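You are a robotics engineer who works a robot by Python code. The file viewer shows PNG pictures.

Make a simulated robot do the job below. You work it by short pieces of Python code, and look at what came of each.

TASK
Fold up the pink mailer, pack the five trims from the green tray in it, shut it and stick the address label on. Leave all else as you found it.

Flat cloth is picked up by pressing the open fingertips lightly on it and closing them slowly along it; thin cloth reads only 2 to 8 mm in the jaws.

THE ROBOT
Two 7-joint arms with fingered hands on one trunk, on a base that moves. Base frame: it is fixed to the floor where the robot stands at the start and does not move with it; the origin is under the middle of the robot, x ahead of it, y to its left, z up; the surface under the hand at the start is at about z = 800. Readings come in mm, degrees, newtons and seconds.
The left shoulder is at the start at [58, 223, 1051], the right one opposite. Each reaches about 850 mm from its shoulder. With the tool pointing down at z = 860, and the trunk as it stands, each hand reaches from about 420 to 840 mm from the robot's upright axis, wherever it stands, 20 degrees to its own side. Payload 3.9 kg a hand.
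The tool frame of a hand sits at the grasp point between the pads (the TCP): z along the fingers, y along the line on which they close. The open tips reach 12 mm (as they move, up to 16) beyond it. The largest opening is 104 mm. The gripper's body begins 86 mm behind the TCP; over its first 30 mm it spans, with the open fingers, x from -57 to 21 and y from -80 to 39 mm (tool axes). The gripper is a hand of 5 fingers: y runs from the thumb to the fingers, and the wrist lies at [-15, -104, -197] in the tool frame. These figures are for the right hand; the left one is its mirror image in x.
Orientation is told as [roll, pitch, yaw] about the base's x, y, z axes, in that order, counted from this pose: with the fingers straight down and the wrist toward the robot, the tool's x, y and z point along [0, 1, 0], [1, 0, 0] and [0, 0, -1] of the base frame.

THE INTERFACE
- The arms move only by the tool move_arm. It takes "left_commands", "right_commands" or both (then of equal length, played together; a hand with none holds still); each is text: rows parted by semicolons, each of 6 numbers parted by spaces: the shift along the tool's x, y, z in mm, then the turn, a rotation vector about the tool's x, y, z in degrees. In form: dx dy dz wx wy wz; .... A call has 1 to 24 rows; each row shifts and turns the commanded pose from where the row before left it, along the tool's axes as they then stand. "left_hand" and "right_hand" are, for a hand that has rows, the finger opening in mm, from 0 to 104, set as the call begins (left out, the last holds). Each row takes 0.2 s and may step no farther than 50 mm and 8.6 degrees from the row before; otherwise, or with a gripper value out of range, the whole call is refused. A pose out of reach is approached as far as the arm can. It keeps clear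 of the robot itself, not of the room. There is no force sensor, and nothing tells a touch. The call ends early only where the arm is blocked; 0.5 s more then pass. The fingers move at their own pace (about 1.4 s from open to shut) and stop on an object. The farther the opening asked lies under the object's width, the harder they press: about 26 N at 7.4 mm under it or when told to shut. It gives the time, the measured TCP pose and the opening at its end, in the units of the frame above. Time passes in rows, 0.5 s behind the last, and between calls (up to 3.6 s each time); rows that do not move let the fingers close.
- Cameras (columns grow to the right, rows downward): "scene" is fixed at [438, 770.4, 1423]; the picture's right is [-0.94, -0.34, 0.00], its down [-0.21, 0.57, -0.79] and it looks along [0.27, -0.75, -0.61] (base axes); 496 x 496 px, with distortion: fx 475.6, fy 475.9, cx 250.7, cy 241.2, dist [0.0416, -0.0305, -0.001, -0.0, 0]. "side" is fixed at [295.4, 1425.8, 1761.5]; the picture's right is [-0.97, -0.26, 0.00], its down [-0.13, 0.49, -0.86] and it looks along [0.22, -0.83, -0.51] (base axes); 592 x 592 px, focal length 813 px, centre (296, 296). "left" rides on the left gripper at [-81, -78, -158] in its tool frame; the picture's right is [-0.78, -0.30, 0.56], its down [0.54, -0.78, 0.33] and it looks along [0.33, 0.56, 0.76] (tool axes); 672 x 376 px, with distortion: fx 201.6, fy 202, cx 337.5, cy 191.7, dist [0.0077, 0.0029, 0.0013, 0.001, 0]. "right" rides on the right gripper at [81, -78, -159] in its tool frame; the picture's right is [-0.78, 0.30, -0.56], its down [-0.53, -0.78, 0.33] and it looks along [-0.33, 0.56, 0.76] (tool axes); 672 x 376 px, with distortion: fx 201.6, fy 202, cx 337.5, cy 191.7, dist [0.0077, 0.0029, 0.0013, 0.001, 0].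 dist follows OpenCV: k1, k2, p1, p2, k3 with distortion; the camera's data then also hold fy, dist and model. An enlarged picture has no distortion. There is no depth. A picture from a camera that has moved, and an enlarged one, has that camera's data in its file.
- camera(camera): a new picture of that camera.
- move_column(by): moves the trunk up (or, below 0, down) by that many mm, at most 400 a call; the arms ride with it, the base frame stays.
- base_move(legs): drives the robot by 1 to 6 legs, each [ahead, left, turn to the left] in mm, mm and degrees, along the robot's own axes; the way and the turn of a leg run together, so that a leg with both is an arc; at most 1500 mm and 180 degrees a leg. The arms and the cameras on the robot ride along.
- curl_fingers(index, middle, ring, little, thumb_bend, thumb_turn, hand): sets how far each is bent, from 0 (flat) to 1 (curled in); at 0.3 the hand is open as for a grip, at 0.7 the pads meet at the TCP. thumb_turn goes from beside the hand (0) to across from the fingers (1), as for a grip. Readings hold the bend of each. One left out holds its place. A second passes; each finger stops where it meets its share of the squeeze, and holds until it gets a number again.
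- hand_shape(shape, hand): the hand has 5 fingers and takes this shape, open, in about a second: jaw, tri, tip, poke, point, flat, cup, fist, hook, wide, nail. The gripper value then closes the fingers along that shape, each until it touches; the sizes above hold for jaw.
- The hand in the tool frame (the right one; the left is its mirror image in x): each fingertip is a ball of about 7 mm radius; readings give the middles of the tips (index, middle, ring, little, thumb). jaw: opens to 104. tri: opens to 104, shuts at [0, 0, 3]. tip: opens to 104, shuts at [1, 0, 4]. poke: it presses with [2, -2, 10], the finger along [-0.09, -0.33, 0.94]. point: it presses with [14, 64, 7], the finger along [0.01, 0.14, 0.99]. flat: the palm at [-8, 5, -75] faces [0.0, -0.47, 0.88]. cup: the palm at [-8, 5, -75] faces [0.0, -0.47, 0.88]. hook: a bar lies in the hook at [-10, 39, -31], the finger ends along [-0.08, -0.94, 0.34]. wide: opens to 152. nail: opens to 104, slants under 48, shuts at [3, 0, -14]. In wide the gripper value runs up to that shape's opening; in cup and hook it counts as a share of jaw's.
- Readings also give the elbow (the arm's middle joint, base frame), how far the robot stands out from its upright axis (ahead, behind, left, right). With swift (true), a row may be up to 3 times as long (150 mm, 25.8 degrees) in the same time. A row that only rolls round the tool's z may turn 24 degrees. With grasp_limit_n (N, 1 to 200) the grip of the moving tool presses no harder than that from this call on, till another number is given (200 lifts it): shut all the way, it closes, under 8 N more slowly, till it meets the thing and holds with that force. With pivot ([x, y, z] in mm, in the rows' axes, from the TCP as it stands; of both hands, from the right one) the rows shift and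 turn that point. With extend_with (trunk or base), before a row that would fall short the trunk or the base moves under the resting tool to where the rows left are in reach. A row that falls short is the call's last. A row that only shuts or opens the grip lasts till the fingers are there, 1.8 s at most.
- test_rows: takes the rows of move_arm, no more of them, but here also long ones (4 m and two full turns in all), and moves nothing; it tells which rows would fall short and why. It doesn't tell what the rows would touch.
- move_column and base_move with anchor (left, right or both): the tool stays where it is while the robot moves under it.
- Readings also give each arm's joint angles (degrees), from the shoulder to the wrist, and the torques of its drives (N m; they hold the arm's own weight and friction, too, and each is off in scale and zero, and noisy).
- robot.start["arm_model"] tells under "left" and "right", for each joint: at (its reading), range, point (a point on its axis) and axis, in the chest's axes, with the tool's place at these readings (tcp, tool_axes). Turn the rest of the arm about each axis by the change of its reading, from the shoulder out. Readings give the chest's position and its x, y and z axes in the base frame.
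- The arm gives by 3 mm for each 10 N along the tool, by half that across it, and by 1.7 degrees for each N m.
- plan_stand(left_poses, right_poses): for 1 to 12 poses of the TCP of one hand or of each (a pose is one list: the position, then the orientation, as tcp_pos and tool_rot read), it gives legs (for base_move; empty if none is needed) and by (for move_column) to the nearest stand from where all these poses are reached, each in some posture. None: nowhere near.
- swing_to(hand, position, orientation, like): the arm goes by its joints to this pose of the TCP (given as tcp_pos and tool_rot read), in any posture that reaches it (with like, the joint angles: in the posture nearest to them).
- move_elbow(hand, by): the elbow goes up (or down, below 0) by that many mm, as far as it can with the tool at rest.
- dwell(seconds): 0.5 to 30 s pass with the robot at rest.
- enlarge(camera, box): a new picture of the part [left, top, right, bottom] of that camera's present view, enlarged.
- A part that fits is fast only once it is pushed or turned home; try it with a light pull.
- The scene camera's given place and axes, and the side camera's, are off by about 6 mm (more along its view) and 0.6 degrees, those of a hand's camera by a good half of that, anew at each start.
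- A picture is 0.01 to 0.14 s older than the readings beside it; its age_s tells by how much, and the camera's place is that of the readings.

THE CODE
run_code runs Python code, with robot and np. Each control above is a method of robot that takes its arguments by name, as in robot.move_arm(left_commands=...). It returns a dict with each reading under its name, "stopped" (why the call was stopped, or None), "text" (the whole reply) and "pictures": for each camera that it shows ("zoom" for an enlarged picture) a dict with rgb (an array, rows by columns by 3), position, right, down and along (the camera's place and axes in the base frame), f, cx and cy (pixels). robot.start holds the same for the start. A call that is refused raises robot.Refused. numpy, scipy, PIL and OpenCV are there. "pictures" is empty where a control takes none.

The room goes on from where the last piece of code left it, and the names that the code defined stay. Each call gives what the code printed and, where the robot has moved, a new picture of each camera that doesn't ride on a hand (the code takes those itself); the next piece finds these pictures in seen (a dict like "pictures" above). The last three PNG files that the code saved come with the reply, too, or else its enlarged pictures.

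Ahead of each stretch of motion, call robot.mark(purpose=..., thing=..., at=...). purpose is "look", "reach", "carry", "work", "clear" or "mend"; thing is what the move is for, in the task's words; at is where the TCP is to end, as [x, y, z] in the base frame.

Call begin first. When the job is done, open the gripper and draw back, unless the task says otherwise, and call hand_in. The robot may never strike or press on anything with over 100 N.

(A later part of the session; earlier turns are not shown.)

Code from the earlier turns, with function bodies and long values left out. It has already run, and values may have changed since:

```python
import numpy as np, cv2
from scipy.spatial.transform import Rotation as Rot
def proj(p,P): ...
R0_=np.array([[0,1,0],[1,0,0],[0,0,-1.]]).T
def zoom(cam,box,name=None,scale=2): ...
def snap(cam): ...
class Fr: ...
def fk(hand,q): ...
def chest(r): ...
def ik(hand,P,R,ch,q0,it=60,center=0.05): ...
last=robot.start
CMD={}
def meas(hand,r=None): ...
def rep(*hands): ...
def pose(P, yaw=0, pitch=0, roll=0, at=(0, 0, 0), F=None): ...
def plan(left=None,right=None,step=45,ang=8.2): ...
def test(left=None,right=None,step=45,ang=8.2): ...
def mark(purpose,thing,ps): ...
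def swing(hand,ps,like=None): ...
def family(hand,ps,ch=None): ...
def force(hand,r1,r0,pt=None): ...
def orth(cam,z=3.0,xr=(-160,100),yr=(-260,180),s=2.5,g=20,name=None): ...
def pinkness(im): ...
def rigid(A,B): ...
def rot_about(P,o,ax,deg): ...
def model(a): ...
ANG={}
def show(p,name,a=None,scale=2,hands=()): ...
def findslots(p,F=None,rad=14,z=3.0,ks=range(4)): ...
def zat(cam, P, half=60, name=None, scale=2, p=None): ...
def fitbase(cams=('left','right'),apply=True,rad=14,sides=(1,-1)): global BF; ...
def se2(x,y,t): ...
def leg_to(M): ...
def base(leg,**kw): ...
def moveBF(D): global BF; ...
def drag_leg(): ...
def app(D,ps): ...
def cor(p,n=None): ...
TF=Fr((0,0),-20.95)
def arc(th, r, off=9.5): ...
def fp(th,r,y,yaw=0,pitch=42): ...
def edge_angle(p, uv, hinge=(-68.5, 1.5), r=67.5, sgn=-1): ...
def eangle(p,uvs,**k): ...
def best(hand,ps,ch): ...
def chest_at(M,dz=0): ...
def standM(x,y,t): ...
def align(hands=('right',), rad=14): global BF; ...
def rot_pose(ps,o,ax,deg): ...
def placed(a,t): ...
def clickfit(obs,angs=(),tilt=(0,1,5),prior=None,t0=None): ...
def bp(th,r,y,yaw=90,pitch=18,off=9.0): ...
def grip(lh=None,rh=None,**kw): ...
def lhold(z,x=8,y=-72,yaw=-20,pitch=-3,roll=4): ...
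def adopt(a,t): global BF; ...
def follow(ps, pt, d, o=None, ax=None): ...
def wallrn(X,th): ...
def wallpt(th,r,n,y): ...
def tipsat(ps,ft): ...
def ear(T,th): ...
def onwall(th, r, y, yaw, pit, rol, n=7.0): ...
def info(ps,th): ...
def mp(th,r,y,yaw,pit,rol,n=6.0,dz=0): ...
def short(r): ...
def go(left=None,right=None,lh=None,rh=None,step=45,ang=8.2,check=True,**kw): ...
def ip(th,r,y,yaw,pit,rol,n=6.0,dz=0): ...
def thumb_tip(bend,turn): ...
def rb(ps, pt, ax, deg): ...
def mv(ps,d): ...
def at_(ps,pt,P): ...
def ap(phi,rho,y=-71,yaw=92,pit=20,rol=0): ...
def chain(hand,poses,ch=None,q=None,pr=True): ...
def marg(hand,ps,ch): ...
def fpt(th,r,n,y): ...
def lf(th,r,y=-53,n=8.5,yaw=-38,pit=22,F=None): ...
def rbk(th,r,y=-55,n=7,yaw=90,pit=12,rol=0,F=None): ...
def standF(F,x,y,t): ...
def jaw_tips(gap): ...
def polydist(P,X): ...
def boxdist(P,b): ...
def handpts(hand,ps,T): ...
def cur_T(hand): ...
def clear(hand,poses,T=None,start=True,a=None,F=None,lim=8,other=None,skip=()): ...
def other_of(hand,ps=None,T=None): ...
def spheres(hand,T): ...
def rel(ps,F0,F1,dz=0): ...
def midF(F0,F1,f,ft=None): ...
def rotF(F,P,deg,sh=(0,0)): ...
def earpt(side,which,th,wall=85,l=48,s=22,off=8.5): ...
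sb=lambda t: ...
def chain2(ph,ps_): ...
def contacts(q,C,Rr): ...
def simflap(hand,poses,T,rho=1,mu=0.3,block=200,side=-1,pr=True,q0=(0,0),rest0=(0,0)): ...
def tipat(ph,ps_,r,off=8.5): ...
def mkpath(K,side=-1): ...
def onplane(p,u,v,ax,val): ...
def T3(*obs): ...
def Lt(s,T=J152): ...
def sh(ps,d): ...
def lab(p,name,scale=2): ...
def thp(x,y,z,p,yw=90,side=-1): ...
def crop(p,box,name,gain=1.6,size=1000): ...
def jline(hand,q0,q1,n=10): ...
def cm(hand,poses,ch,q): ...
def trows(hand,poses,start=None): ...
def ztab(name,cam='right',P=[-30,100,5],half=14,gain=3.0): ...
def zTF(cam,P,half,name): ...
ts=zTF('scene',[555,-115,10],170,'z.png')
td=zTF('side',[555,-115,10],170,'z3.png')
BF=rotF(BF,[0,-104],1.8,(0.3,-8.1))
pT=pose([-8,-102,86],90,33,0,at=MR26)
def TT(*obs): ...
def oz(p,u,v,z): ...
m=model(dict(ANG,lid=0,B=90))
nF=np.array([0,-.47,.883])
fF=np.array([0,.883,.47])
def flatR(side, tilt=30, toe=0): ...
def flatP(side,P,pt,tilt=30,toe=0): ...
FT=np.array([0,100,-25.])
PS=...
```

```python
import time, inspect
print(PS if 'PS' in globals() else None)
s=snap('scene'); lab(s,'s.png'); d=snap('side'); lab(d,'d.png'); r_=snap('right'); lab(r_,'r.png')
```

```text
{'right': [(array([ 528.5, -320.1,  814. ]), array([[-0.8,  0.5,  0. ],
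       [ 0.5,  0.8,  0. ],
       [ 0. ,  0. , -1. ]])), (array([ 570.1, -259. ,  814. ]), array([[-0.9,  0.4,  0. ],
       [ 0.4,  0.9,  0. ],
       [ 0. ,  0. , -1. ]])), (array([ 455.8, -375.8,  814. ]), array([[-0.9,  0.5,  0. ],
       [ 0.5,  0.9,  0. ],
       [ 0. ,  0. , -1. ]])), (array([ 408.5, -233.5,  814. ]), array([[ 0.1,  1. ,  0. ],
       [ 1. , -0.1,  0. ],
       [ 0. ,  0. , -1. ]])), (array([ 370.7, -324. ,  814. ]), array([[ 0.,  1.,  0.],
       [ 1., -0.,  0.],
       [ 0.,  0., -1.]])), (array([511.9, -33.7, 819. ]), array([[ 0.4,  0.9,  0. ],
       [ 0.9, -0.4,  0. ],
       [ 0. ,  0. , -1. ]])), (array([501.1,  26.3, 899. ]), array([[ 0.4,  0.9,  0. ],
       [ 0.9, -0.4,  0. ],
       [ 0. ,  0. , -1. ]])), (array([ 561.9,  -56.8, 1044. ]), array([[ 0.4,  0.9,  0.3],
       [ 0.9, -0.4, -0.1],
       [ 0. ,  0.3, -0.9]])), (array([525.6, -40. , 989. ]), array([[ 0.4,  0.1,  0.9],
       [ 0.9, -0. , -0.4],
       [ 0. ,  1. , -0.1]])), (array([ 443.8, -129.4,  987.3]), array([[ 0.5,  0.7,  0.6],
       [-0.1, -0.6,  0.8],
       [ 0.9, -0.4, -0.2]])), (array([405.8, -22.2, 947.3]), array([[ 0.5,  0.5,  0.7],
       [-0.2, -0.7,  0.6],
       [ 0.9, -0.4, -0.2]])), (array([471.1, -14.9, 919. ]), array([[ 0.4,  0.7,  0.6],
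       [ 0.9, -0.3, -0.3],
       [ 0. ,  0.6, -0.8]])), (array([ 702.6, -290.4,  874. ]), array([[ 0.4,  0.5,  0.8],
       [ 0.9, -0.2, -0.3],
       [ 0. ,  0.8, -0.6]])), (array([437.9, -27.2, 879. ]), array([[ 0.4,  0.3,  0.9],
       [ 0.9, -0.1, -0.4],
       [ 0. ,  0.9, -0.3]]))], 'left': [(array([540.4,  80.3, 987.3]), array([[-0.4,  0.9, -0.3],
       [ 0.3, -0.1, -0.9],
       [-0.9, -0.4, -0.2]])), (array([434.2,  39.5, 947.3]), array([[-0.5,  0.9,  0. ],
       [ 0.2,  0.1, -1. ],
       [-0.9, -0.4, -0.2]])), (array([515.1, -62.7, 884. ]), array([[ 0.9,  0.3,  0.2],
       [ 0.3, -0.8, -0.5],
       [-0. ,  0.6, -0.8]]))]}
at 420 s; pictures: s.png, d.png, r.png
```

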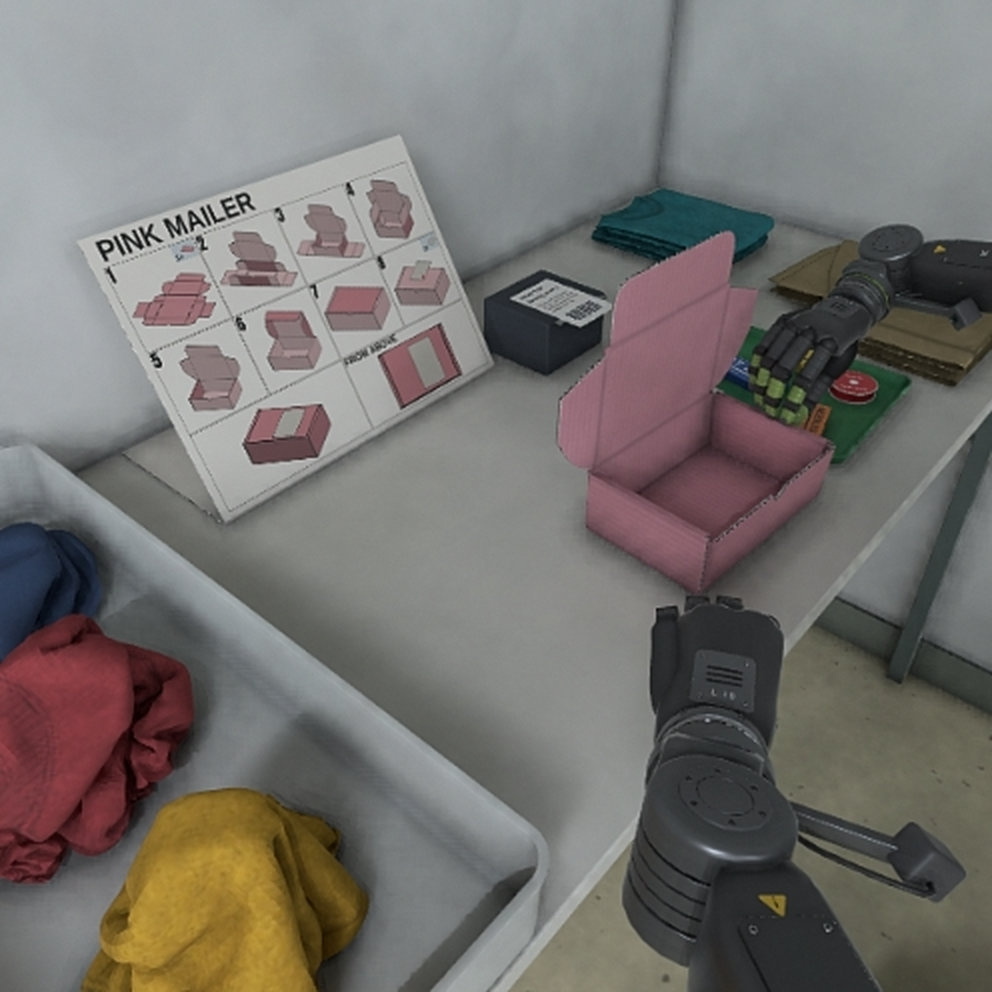

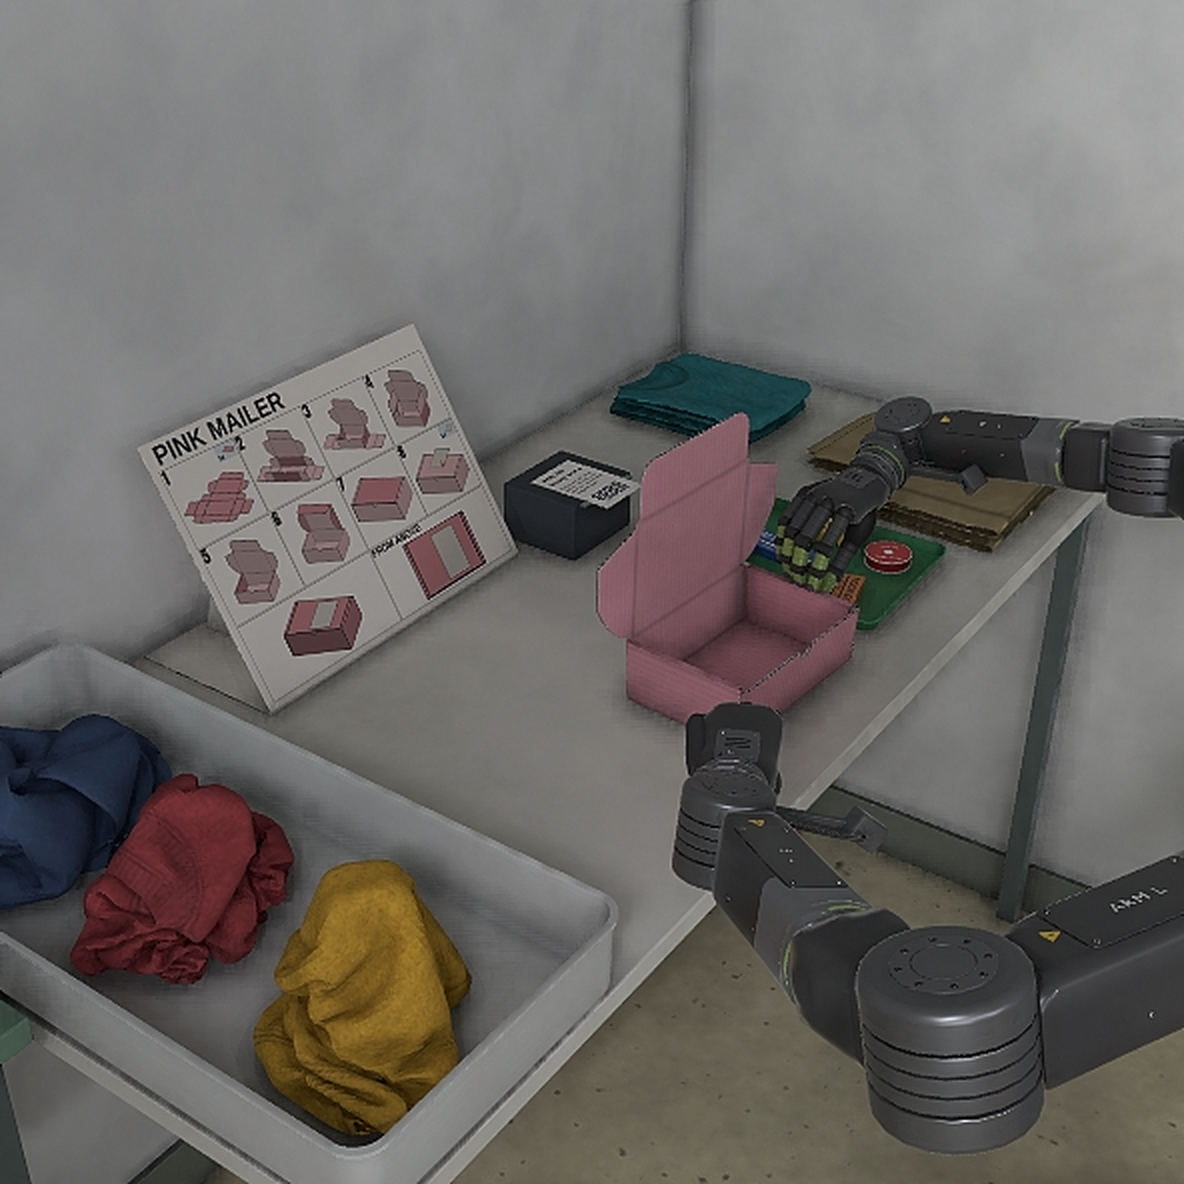

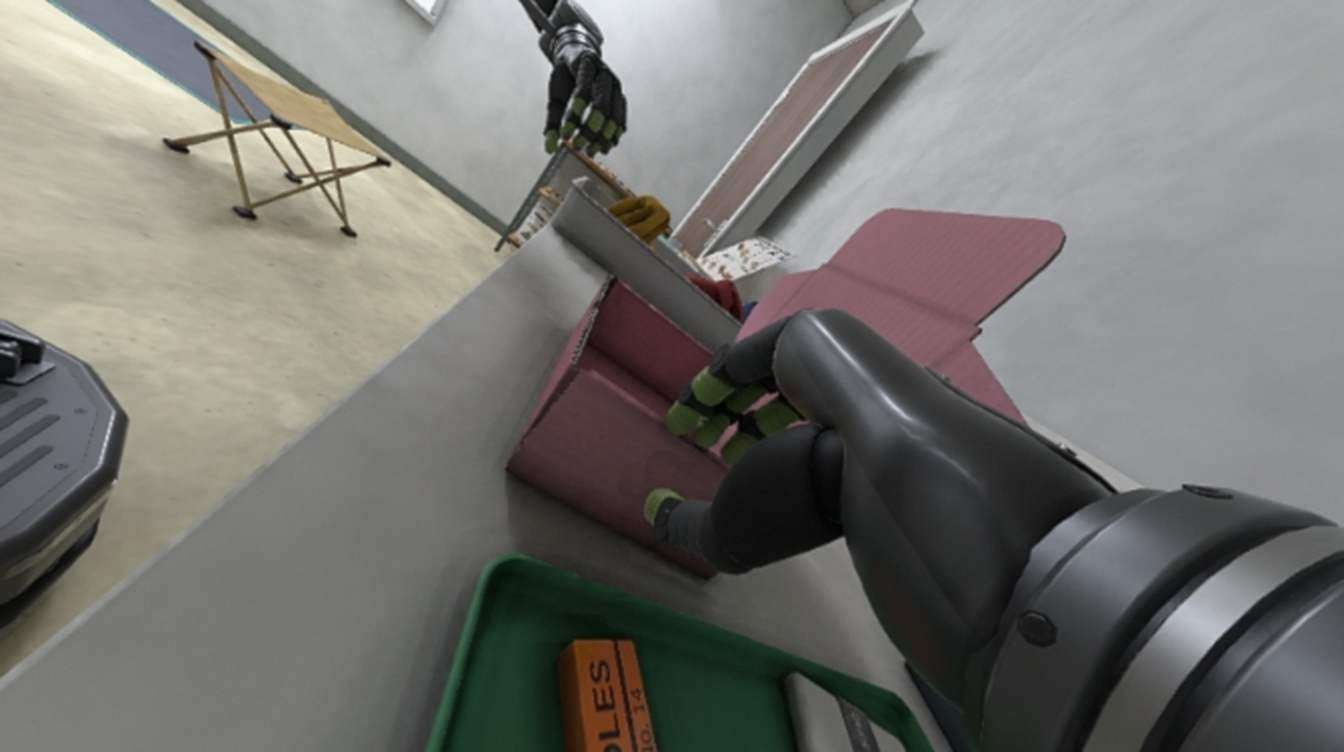

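```python
t0=time.time()
PK={'need':pose([463,-68,12],15,0,F=TF),'pins':pose([560,-188,12],80,0,F=TF),'tape':pose([462,-171,12],30,0,F=TF),'zips':pose([608,-110,12],78,0,F=TF),'elas':pose([625,-38,12],85,0,F=TF),
    'p0L':pose([0,55,14],0,0),'p0R':pose([0,-35,14],0,0),'p90':pose([-10,30,14],90,0),'h0':pose([-10,0,120],0,0),'h90':pose([-10,0,120],90,0)}
seeds=([40,20,-40,90,20,-60,20],[60,20,-30,50,100,-70,-80],[70,52,-68,38,-28,87,78])
res=[]
for u in (-60,0):
  for v in (-220,-120,-20,80):
    for hd in (0,20,40):
      for dz in (-60,-140):
        ch=chest_at(standF(TF,u,v,hd),dz); row=[]
        for k,ps in PK.items():
            q,e,mg,_=ik('right',*ps,ch,seeds[0] if k in('need','tape','p0L','p0R','h0') else seeds[1],it=24,center=0.04); row.append(mg-5*e)
        res.append((min(row),u,v,hd,dz,np.round(row).astype(int)))
res.sort(key=lambda x:-x[0])
print(list(PK))
for r in res[:22]: print(round(r[0]),*r[1:])
print(time.time()-t0)
```

```text
['need', 'pins', 'tape', 'zips', 'elas', 'p0L', 'p0R', 'p90', 'h0', 'h90']
3 -60 -220 40 -60 [ 4 47 14 44 42  3  9 34  4 39]
-24 -60 -220 40 -140 [-24  38  14  36  36   3   1  34   1  34]
-74 0 80 0 -140 [ 17  23  26  27  26   0 -74  32 -16  30]
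-84 0 80 0 -60 [ 21  29  27  32  31   8   3  32 -84  35]
-89 0 -120 20 -60 [  4  41  11  41  40 -11   3  25 -89  30]
-103 0 -220 40 -60 [-103   35    4   46   44    4    2   35  -94   37]
-115 -60 -120 20 -60 [  12   38   23   40   35 -115   11   22    6   27]
-115 -60 80 20 -140 [  18   23   25   26   25 -107 -115   35  -72   27]
-117 -60 -120 20 -140 [   5   32   21   34   34 -117    4   22    3   25]
-132 -60 80 0 -140 [  20   21   31    2 -132   10    5   27    1   29]
-136 -60 -20 20 -60 [  18   35   21   36   35   11    4   39 -136   35]
-141 0 -120 40 -60 [   1   34 -105   45   44    2  -51   42 -141   34]
-141 -60 80 0 -60 [  27   26   40  -13 -141   10   12   27    3   31]
-142 0 -120 20 -140 [   1   33   10   35   34  -26 -126   25 -142   28]
-160 0 -20 0 -60 [  16   33   24   37   29 -160    7   16    1   20]
-163 -60 80 20 -60 [  18   30   25   32   31    4    1   41 -163   33]
-169 -60 -20 20 -140 [  11   28   20   30   29    4 -116   38 -169   30]
-174 0 -20 0 -140 [  10   28   23   31   29 -174    0   16    0   19]
-185 -60 80 40 -60 [   6   26   18   41   38 -130  -89   35 -185   32]
-196 -60 -120 40 -60 [   9   48    9   45   40    8   -2   45 -196   35]
-198 0 -220 40 -140 [ -77   35    3   37   36    4 -121   35 -198   32]
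-221 0 -20 40 -60 [-147   23  -43   41   46  -55  -70   34 -221   30]
19.024433612823486
at 420 s; pictures: none, as the robot has not moved
```

```python
for st in ((-40,60,0,-60),(-60,0,10,-60)):
  ch=chest_at(standF(TF,*st[:3]),st[3]); print(st)
  for P in ([600,-100,12],[470,150,14]):
    for sd in seeds:
        q=np.array(sd,float); q,e,mg,_=ik('right',*pose(P,75,0,F=TF),ch,q,it=80,center=0.04); q75=q.copy(); out=[]
        for ys in ((90,105),(60,45,30,15,0,-15)):
            q=q75.copy()
            for y in ys:
                q,e_,mg_,pts=ik('right',*pose(P,y,0,F=TF),ch,q,it=40,center=0.04); out.append((y,round(mg_-5*e_),q.round().astype(int).tolist(),TF.l(pts[3]).round().astype(int).tolist()))
        print(' ',P,'75:',q75.round(),round(e,1),round(mg))
        for o in sorted(out)[::2]: print('      ',o)
```

```text
(-40, 60, 0, -60)
  [600, -100, 12] 75: [ 78.  22. -54.  45.  90. -79. -60.] 0.0 36
       (-15, 36, [80, 28, -75, 80, 42, -79, 65], [282, -301, 187])
       (15, 49, [75, 33, -66, 79, 54, -66, 28], [264, -324, 170])
       (45, 51, [74, 31, -60, 68, 76, -64, -17], [267, -316, 164])
       (90, 21, [84, 13, -55, 23, 93, -88, -84], [312, -220, 208])
  [600, -100, 12] 75: [ 78.  22. -55.  45.  90. -79. -60.] 0.0 36
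       (-15, 36, [80, 28, -75, 80, 42, -79, 66], [282, -301, 187])
       (15, 50, [75, 33, -67, 79, 54, -65, 28], [264, -324, 170])
       (45, 51, [74, 31, -60, 68, 76, -64, -17], [267, -316, 165])
       (90, 21, [84, 13, -55, 23, 93, -88, -84], [312, -220, 208])
  [600, -100, 12] 75: [ 88.  25. -85.  45. -63.  68. 117.] 0.0 43
       (-15, -664, [47, -4, -8, 89, -164, 90, 172], [227, -137, 29])
       (15, -56, [52, 3, -8, 79, -164, 88, 172], [247, -177, 51])
       (45, 9, [93, 34, -96, 68, -79, 47, 163], [274, -331, 248])
       (90, 21, [89, 15, -82, 23, -61, 83, 95], [313, -227, 227])
  [470, 150, 14] 75: [ 75.  11. -69.  80.  76. -66. -14.] 0.0 34
       (-15, 22, [93, -1, -96, 84, 53, -91, 102], [320, -135, 246])
       (15, 31, [84, 8, -86, 92, 45, -79, 70], [315, -189, 199])
       (45, 36, [78, 13, -77, 90, 55, -67, 31], [305, -217, 170])
       (90, 32, [77, 9, -69, 71, 88, -69, -35], [306, -195, 165])
  [470, 150, 14] 75: [ 76.  11. -70.  80.  76. -66. -14.] 0.0 34
       (-15, 22, [93, -1, -96, 84, 53, -91, 102], [320, -135, 246])
       (15, 31, [84, 8, -86, 92, 45, -79, 70], [315, -189, 199])
       (45, 36, [79, 13, -77, 90, 55, -66, 31], [305, -217, 171])
       (90, 32, [77, 9, -70, 71, 88, -69, -35], [307, -195, 166])
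  [470, 150, 14] 75: [ 108.    9. -118.   80.  -58.   32.  159.] 0.0 13
       (-15, 22, [94, -1, -97, 84, 54, -90, 103], [320, -135, 251])
       (15, 31, [94, 8, -98, 92, 53, -71, 78], [321, -187, 253])
       (45, -367, [134, -15, -147, 91, 35, 2, 124], [249, -65, 440])
       (90, 33, [99, 10, -105, 71, -58, 47, 138], [319, -200, 273])
(-60, 0, 10, -60)
  [600, -100, 12] 75: [ 74.  30. -52.  55.  88. -76. -51.] 0.0 39
       (-15, 33, [80, 33, -76, 82, 42, -82, 72], [311, -328, 192])
       (15, 47, [74, 39, -66, 83, 51, -68, 37], [293, -356, 171])
       (45, 51, [72, 38, -58, 74, 72, -64, -7], [291, -355, 163])
       (90, 31, [79, 25, -55, 40, 94, -84, -71], [323, -284, 187])
  [600, -100, 12] 75: [ 74.  31. -53.  55.  89. -76. -51.] 0.0 39
       (-15, 33, [81, 33, -76, 82, 42, -82, 72], [311, -328, 193])
       (15, 47, [74, 39, -66, 83, 51, -68, 37], [293, -357, 172])
       (45, 52, [72, 38, -59, 74, 73, -63, -7], [291, -356, 164])
       (90, 31, [79, 25, -55, 40, 94, -84, -71], [323, -284, 187])
  [600, -100, 12] 75: [ 88.  35. -86.  55. -65.  62. 126.] 0.0 46
       (-15, -786, [44, -2, -4, 94, -164, 91, 172], [229, -160, 18])
       (15, -156, [50, 6, -4, 83, -164, 90, 172], [257, -201, 40])
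       (45, -28, [93, 42, -95, 74, -87, 46, 172], [299, -369, 246])
       (90, 38, [88, 28, -83, 40, -61, 75, 106], [327, -296, 224])
  [470, 150, 14] 75: [ 74.  14. -66.  77.  71. -66.  -9.] 0.0 37
       (-15, 23, [93, 0, -96, 77, 53, -92, 104], [330, -137, 245])
       (15, 33, [85, 10, -85, 87, 44, -81, 73], [334, -192, 201])
       (45, 38, [78, 15, -75, 87, 52, -68, 36], [327, -224, 169])
       (90, 35, [77, 12, -67, 69, 84, -68, -31], [326, -208, 164])
  [470, 150, 14] 75: [ 75.  14. -67.  77.  72. -65.  -9.] 0.0 37
       (-15, 23, [93, 0, -96, 77, 53, -92, 104], [330, -137, 245])
       (15, 33, [85, 10, -85, 87, 44, -81, 73], [334, -192, 202])
       (45, 38, [78, 15, -76, 87, 52, -68, 36], [328, -224, 172])
       (90, 35, [77, 12, -68, 69, 85, -68, -31], [326, -208, 165])
  [470, 150, 14] 75: [ 111.   10. -125.   77.  -53.   28.  163.] 0.0 9
       (-15, -1610, [170, -23, -147, 100, 56, 18, 172], [80, -60, 541])
       (15, -1096, [150, -23, -147, 93, 37, 7, 172], [168, -45, 493])
       (45, -674, [135, -16, -147, 89, 35, 3, 132], [243, -72, 445])
       (90, 30, [101, 13, -109, 69, -56, 44, 142], [339, -210, 283])
at 420 s; pictures: none, as the robot has not moved
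```

```python
m=meas('right'); up=(m[0]+[0,0,45]+BF.R@np.array([0,-8,0]),CMD['right'][1])
q0,e,mg,_=ik('right',*up,chest(last),last['right_joint angles'],it=50,center=0.0); print(q0.round(),e)
H=pose([470,-150,150],20,0,F=TF)
q1,e,mg,pts=ik('right',*H,chest(last),[75,33,-66,79,54,-66,28],it=80,center=0.04); print(q1.round(),e,mg)
J=jline('right',q0,q1,10)
for s in J:
    e_=Rot.from_matrix(TF.R.T@s[1]@R0_.T).as_euler('ZYX',degrees=True)*[1,-1,1]
    print(TF.l(s[0]).round(),e_.round())
clear('right',[up]+J,T=26,start=m,lim=30)
for k in ('need','tape','p0L','p0R','h0'):
    print(k,end=' '); chain('right',[PK[k]],q=q1)
```

```text
[ 75.  54. -69.  41. -31.  88.  85.] 5.591165797222747e-13
[ 71.  74. -52.  71.  88. -66. -15.] 1.8157446853596102e-13 48.54065626334426
[519.  24. 164.] [ 85.  43. -18.]
[573.   1. 217.] [ 81.  51. -33.]
[613. -44. 259.] [ 72.  58. -42.]
[637. -99. 281.] [ 55.  61. -40.]
[ 645. -152.  279.] [ 32.  60. -29.]
[ 638. -191.  257.] [ 14.  52. -19.]
[ 615. -209.  224.] [  5.  40. -13.]
[ 579. -205.  188.] [  4.  26. -10.]
[ 530. -182.  162.] [ 9. 12. -6.]
[ 470. -150.  150.] [20. -0. -0.]
  r 0 [ -10. -133.  114.] {'eFR': (14, 'index'), 'eBR': (18, 'ring'), 'dR': (23, 'little'), 'oR': (7, 'index'), 'iR': (7, 'index')}
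  r 1 [  52. -126.  164.] {'dR': (-7, 'little'), 'lid': (7, 'middle'), 'T': (11, 'middle')}
  r 2 [ 107. -145.  217.] {'lid': (7, 'middle'), 'T': (10, 'middle'), 'dR': (-8, 'middle')}
  r 3 [ 150. -187.  259.] {}
  r 4 [ 178. -240.  281.] {}
  r 5 [ 189. -292.  279.] {}
  r 6 [ 185. -332.  257.] {}
  r 7 [ 164. -352.  224.] {}
  r 8 [ 127. -350.  188.] {}
  r 9 [  77. -330.  162.] {}
  r 10 [  15. -302.  150.] {}
need r tcp [   2. -221.   12.] wrist [ -91. -269.  209.] elb [-371. -380.  247.] [ 56.  70. -58.  83.  73. -47.   9.] e 0.0 mg 61
tape r tcp [   8. -324.   12.] wrist [ -70. -394.  209.] elb [-371. -378.  239.] [ 52.  69. -46.  59. 100. -55. -41.] e 0.0 mg 57
p0L r tcp [-0. 55. 14.] wrist [-104.   40.  211.] elb [-263. -218.  203.] [ 69.  36. -70.  86.  36. -76.  65.] e 0.0 mg 39
p0R r tcp [  0. -35.  14.] wrist [-104.  -50.  211.] elb [-294. -287.  211.] [ 65.  49. -66.  92.  39. -71.  60.] e 0.0 mg 44
h0 r tcp [-10.   0. 120.] wrist [-114.  -15.  317.] elb [-268. -272.  268.] [ 81.  47. -71.  96.  49. -82.  62.] e 0.0 mg 33
at 420 s; pictures: none, as the robot has not moved
```

```python
up=(m[0]+[0,0,32]+BF.R@np.array([0,-10,0]),CMD['right'][1])
up2=sh(up,[-5,-45,25])
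q0,e,mg,_=ik('right',*up2,chest(last),last['right_joint angles'],it=50,center=0.0); print(q0.round(),e)
H=pose([470,-140,140],15,0,F=TF)
q1,e,mg,pts=ik('right',*H,chest(last),[75,33,-66,79,54,-66,28],it=80,center=0.04); print(q1.round(),e,mg)
def jcurve(hand,q0,q1,bump,n=10):
    cp,cR=chest(last); out=[]
    for f in np.linspace(0,1,n+1)[1:]:
        p,R,pts,ax=fk(hand,np.array(q0)*(1-f)+np.array(q1)*f+np.array(bump)*4*f*(1-f)); out.append((cp+cR@p,cR@R))
    return out
from scipy.optimize import minimize
def cost(b):
    J=jcurve('right',q0,q1,np.r_[b,0,0,0],8); P=np.array([TF.l(s[0]) for s in J]); a,c=TF.l(up2[0]),TF.l(H[0])
    L=np.array([a+(c-a)*f+[15*4*f*(1-f),-20*4*f*(1-f),15*4*f*(1-f)] for f in np.linspace(0,1,9)[1:]])
    return ((P-L)**2).sum()+3*(b**2).sum()
b=minimize(cost,np.zeros(4)).x; print(b.round())
J=jcurve('right',q0,q1,np.r_[b,0,0,0],20)
for s in J[1::2]:
    e_=Rot.from_matrix(TF.R.T@s[1]@R0_.T).as_euler('ZYX',degrees=True)*[1,-1,1]
    print(TF.l(s[0]).round(),e_.round())
clear('right',[up,up2]+J[1::2],T=26,start=m,lim=30)
P_=plan(None,[up,up2]+J,45,8.2)['right']; print(len(P_))
```

```text
[ 77.  55. -69.  33. -31.  96.  83.] 1.876105975827131e-13
[ 70.  74. -53.  75.  84. -64.  -6.] 2.48072130474562e-13 51.28686202352313
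[-13.  24. -11.  36.]
[451. -29. 128.] [ 88.  37. -13.]
[454. -31. 138.] [ 85.  40. -23.]
[462. -40. 151.] [ 77.  43. -28.]
[474. -62. 158.] [ 65.  43. -30.]
[485. -95. 156.] [ 50.  41. -29.]
[ 490. -131.  148.] [ 36.  35. -26.]
[ 489. -161.  137.] [ 25.  27. -23.]
[ 483. -178.  127.] [ 16.  18. -18.]
[ 476. -172.  126.] [ 12.   8. -11.]
[ 470. -140.  140.] [15. -0. -0.]
  r 0 [ -10. -135.  101.] {'eFR': (13, 'index'), 'eBR': (17, 'ring'), 'dR': (23, 'little'), 'oR': (5, 'index'), 'iR': (6, 'index')}
  r 1 [ -15. -180.  126.] {'dR': (24, 'little')}
  r 2 [ -12. -183.  128.] {}
  r 3 [  -9. -184.  138.] {}
  r 4 [  -0. -193.  151.] {}
  r 5 [  13. -215.  158.] {}
  r 6 [  26. -246.  156.] {}
  r 7 [  34. -281.  148.] {}
  r 8 [  35. -312.  137.] {}
  r 9 [  30. -329.  127.] {}
  r 10 [  22. -324.  126.] {}
  r 11 [  14. -292.  140.] {}
24
at 420 s; pictures: none, as the robot has not moved
```

```python
r=trows('right',P_)
```

```text
every row is in reach
right fingertips at the last pose, as now bent (base frame): [[411.0, -295.0, 935.0], [411.0, -312.0, 935.0], [407.0, -329.0, 939.0], [408.0, -344.0, 952.0], [368.0, -297.0, 936.0]]
at 420 s; pictures: scene, side
```

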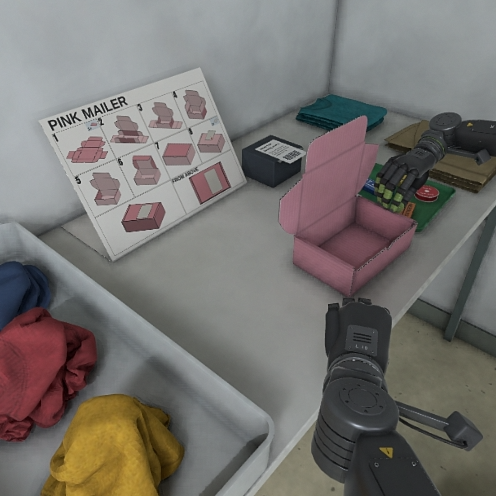

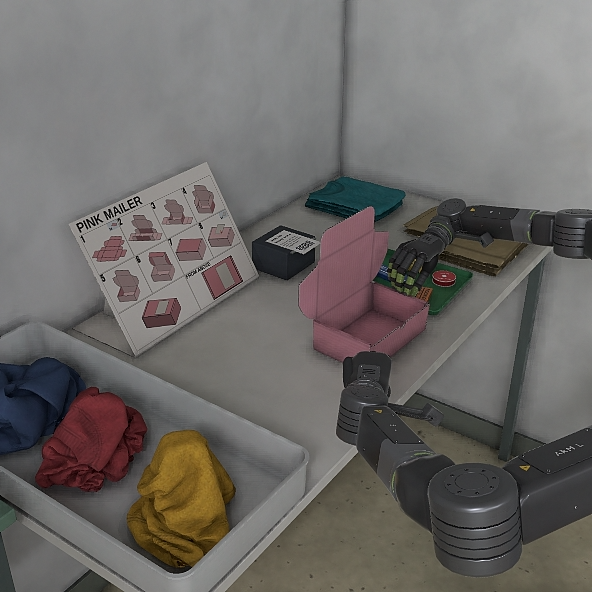

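```python
mark('clear','pink mailer side wall',up2)
ok=go(right=[sh(up,[0,6,-10]),up2],step=[30,45],check=False)
pA=snap('right'); lab(pA,'a.png')
mark('reach','needles (trim)',H)
if ok: ok=go(right=J,rh=56,check=False)
rep('right'); pB=snap('right'); lab(pB,'b.png')
zat('scene',[-5,-60,30],half=110,name='c.png');
```

```text
right t 425.8 box [  13.2 -294.1  139.8] ypr [19.  -0.  -0.2] err [-0.8 -1.8 -0.2] 0.3 gap 53.9 bend [0.49, 0.49, 0.49, 0.48, 0.5, 1.0]
   tips [  43.6 -277.7  135.3] [  50.  -292.8  136. ] [  55.  -309.2  140.1] [  62.4 -322.6  151.9] [ -21.3 -305.5  136.6] 
   q [ 64.   74.2 -44.1  77.3  81.5 -66.4  -5.6] elb [-374.4 -391.9  271.7]
at 426 s; pictures: scene, side, a.png, b.png, c.png
```

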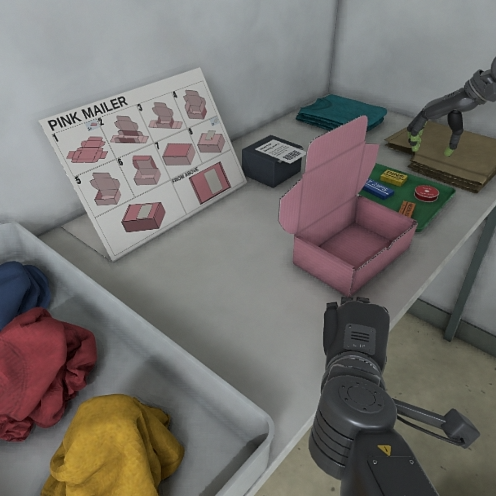

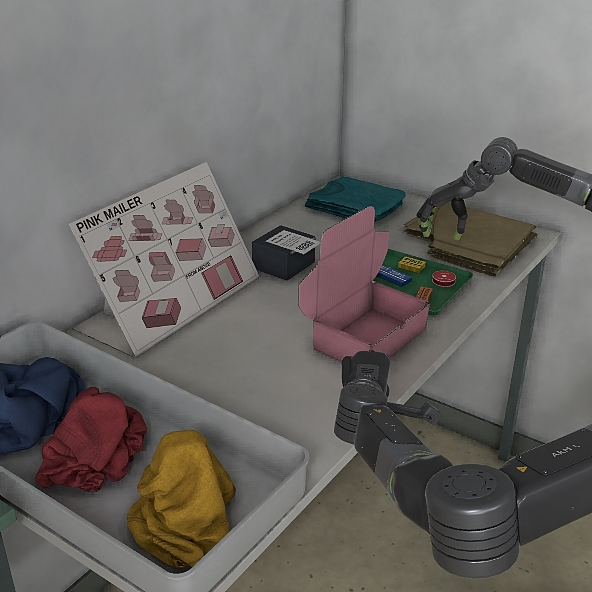

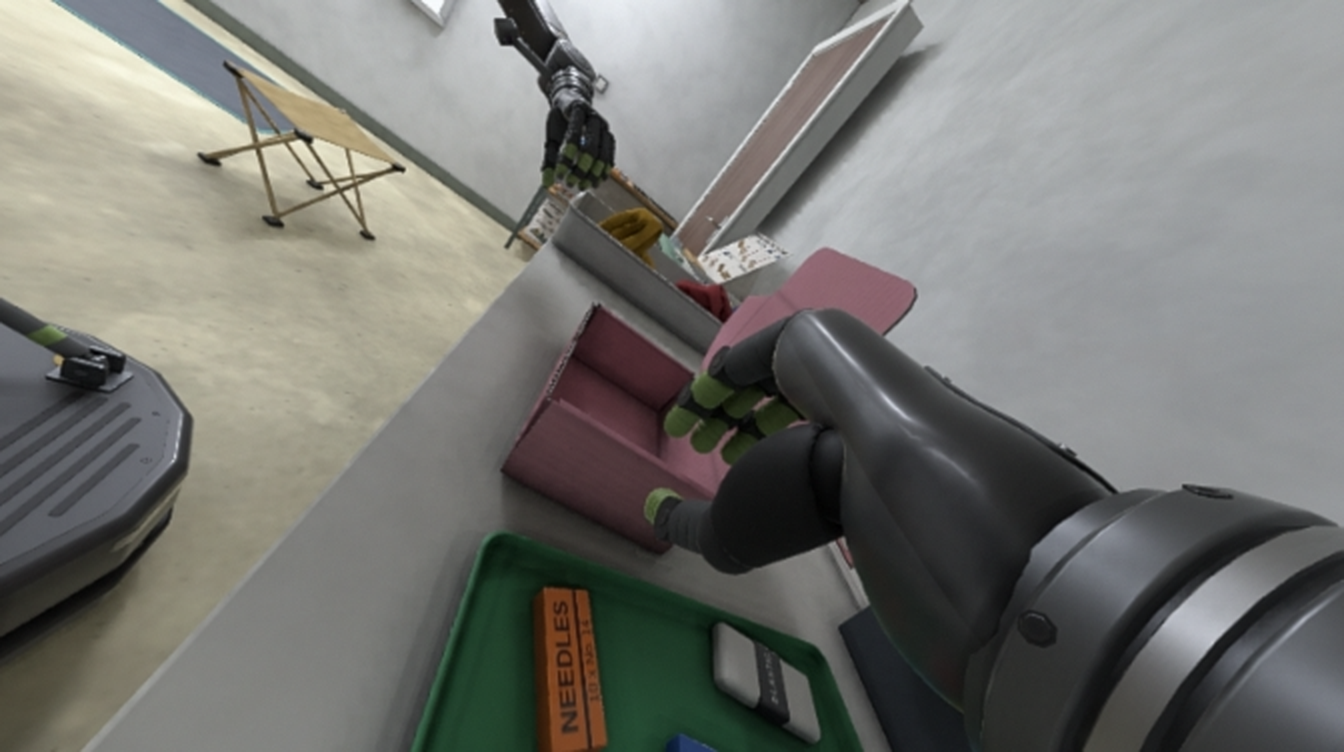

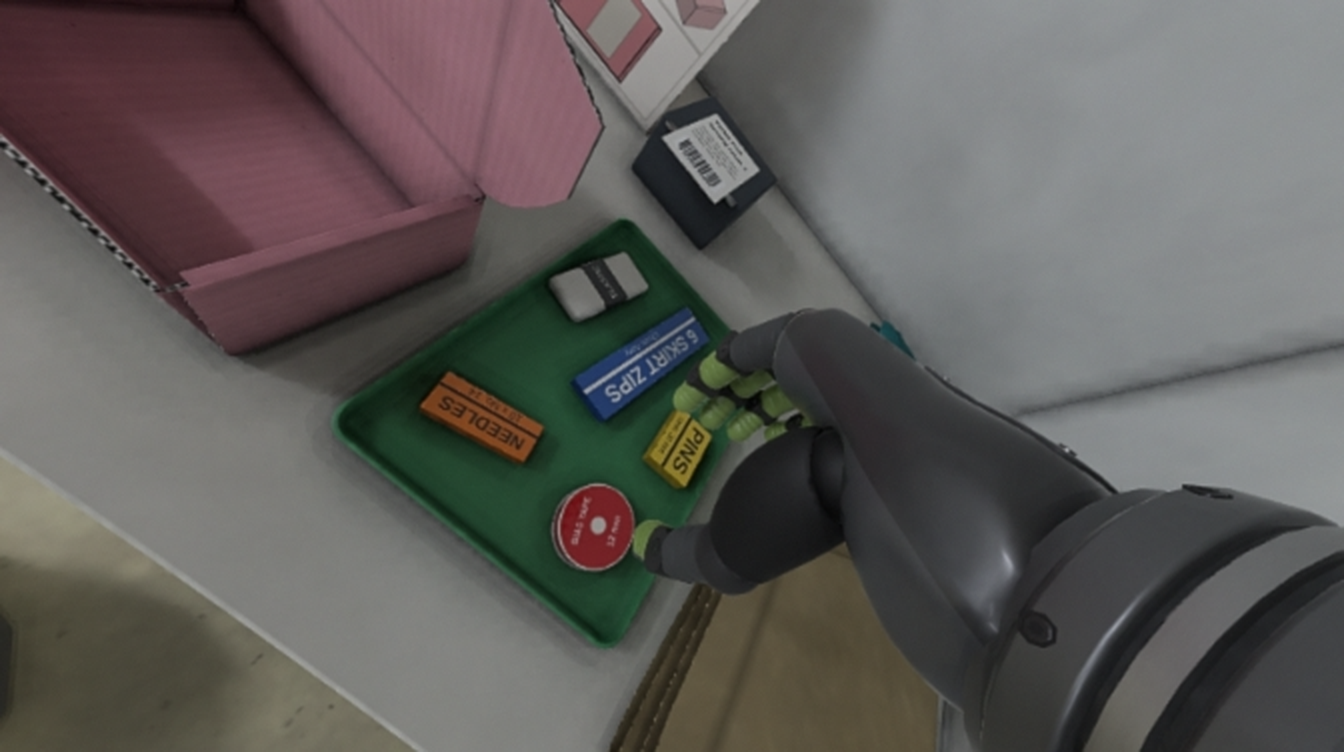

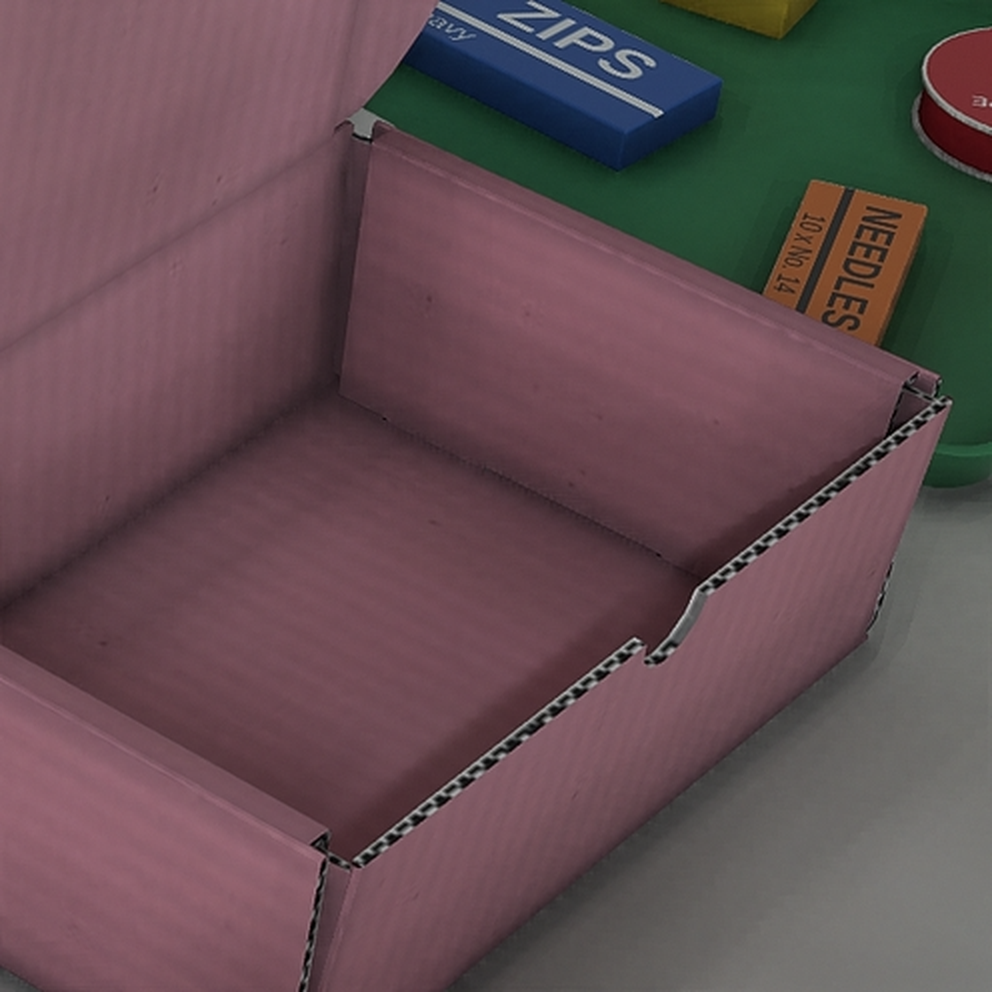

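```python
zR1=zoom('right',[195,170,355,300],'a.png'); zR2=zoom('right',[260,115,380,220],'b.png'); zS=zTF('scene',[540,-115,10],115,'c.png')
print(zR1['rgb'].shape,zR2['rgb'].shape,zS['rgb'].shape)
```

```text
(378, 672, 3) (378, 672, 3) (496, 496, 3)
at 426 s; pictures: a.png, b.png, c.png
```

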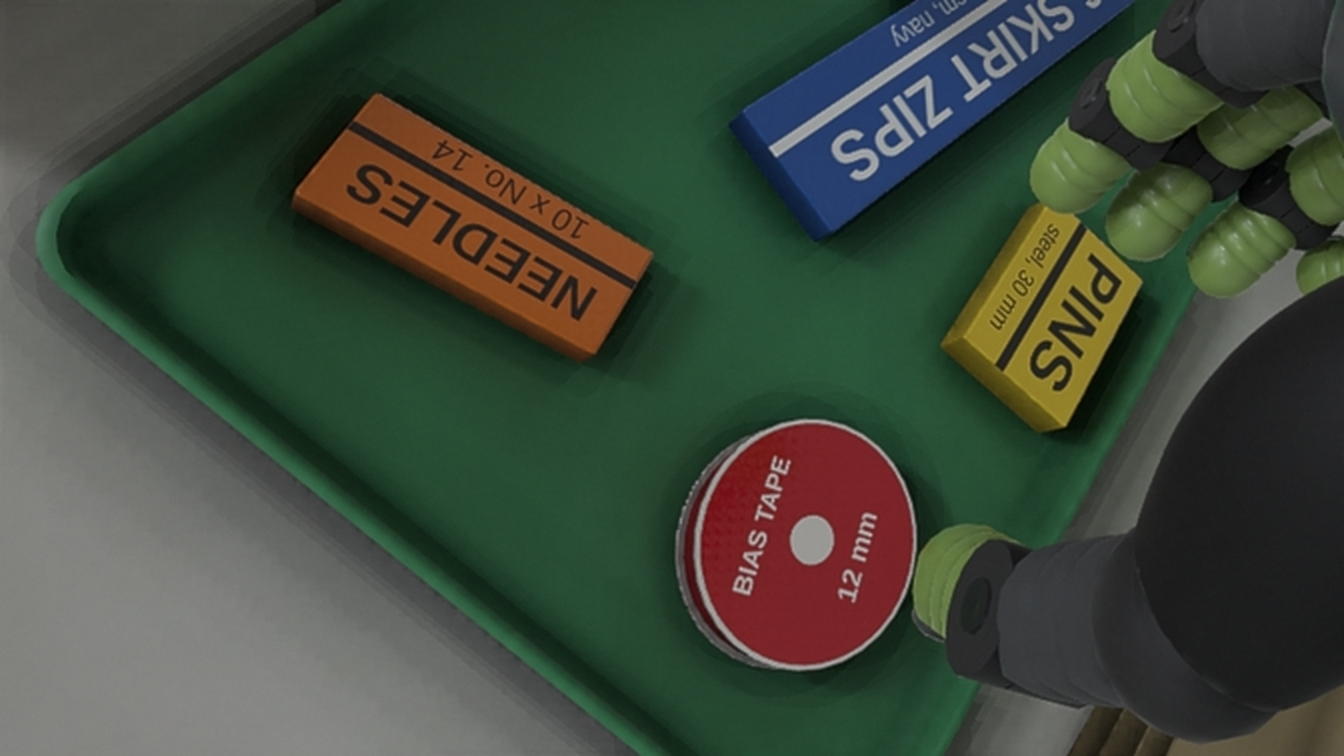

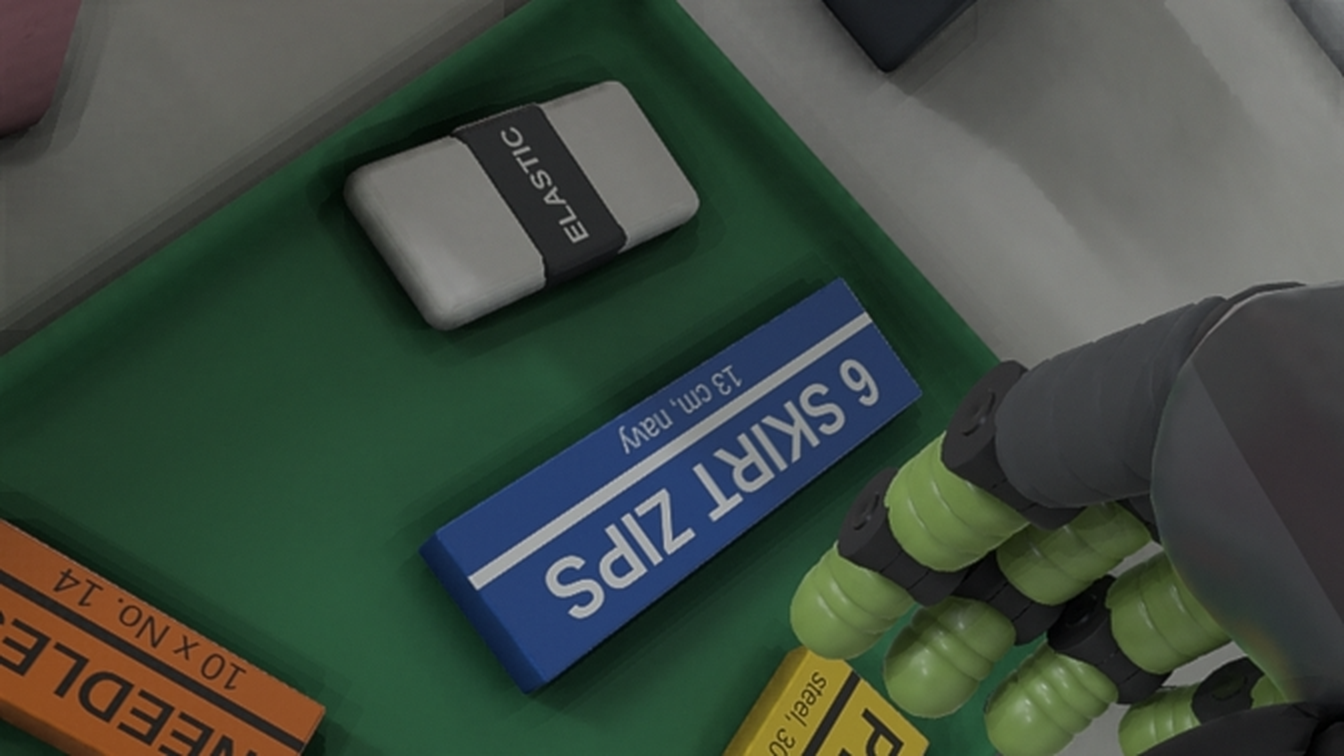

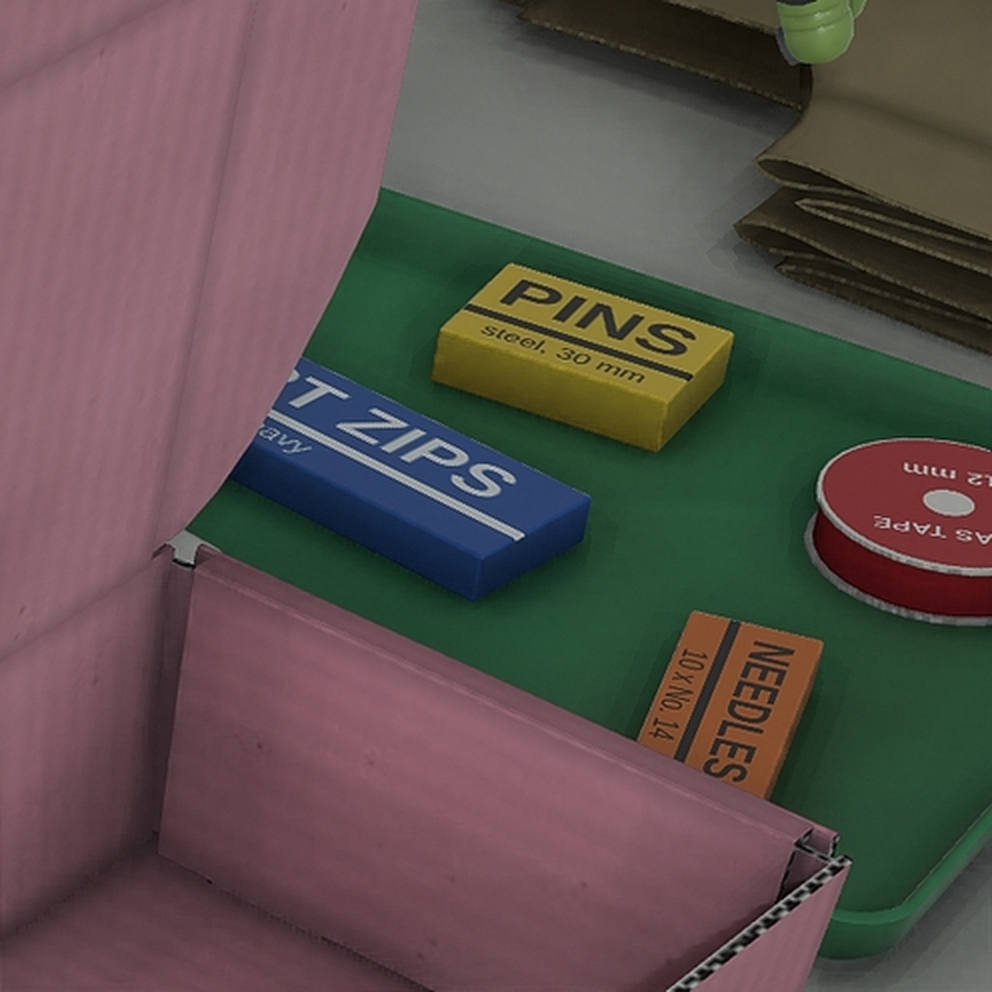

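```python
print('need',TT((zR1,653,254),(zS,692,611)),TT((zR1,596,354),(zS,823,641)))
print('pins',TT((zR1,958,342),(zS,667,403)),TT((zR1,1067,426),(zS,733,334)),TT((zR1,1143,281),(zS,510,263)),'bot',TT((zR1,941,345),(zS,658,451)))
print('zips',TT((zR2,437,532),(zS,483,559)),TT((zR2,549,680),(zS,591,494)),'bot',TT((zR2,418,551),(zS,477,602)))
print('tape',TT((zR1,812,540),(zS,946,502)))
def rect(p,px,z):
    X=np.array([oz(p,u,v,z) for u,v in px]); c=X.mean(0); a=(X[1]-X[0]+X[2]-X[3])/2; b=(X[3]-X[0]+X[2]-X[1])/2
    print(c.round(1),'len',np.linalg.norm(a).round(1),'dir',np.degrees(np.arctan2(a[1],a[0])).round(1),'wid',np.linalg.norm(b).round(1),'dir',np.degrees(np.arctan2(b[1],b[0])).round(1)); return c
for z in (14,18):
    print(z)
    rect(zR1,[(377,93),(653,254),(596,354),(300,190)],z)
    rect(zR1,[(958,342),(1046,201),(1143,281),(1067,426)],z)
    rect(zR2,[(437,532),(841,278),(922,393),(549,680)],z)
    rect(zR2,[(352,170),(618,73),(703,198),(455,318)],z)
    rect(zR1,[(693,545),(810,419),(917,540),(803,669)],z)
```

```text
need (array([484.3, -91.3,  16.2]), [0.5, 0.5]) (array([458.1, -98.5,  16.2]), [0.8, 0.8])
pins (array([ 526.3, -164.4,   18.2]), [0.7, 0.7]) (array([ 530.8, -204. ,   18.4]), [0.4, 0.4]) (array([ 585.2, -199.8,   18.8]), [0.2, 0.2]) bot (array([ 527.1, -164.4,    6.3]), [0.5, 0.5])
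zips (array([528.4, -81. ,  16.3]), [0.8, 0.8]) (array([ 522.7, -119.5,   17.1]), [0.4, 0.4]) bot (array([527.9, -81.2,   5.5]), [0.8, 0.8])
tape (array([ 460.8, -164.3,   19. ]), [0.1, 0.1])
14
[464.1 -61.3  14. ] len 69.4 dir -75.7 wid 26.8 dir -164.3
[ 558.4 -183.8   14. ] len 55.3 dir 4.4 wid 40.9 dir -81.5
[ 601.4 -112.2   14. ] len 149.3 dir -9.1 wid 39.3 dir -98.9
[619.2 -36.6  14. ] len 87.2 dir -10.2 wid 39.8 dir -100.8
[ 461.8 -165.4   14. ] len 40.1 dir -5.9 wid 39.8 dir -94.9
18
[462.8 -61.6  18. ] len 68.4 dir -75.6 wid 26.4 dir -164.5
[ 555.8 -182.3   18. ] len 54.6 dir 4.4 wid 40.4 dir -81.5
[ 598.1 -111.8   18. ] len 147.2 dir -9.1 wid 38.8 dir -98.8
[615.6 -37.2  18. ] len 86.0 dir -10.3 wid 39.2 dir -100.8
[ 460.6 -164.1   18. ] len 39.6 dir -5.9 wid 39.3 dir -94.8
at 426 s; pictures: none, as the robot has not moved
```

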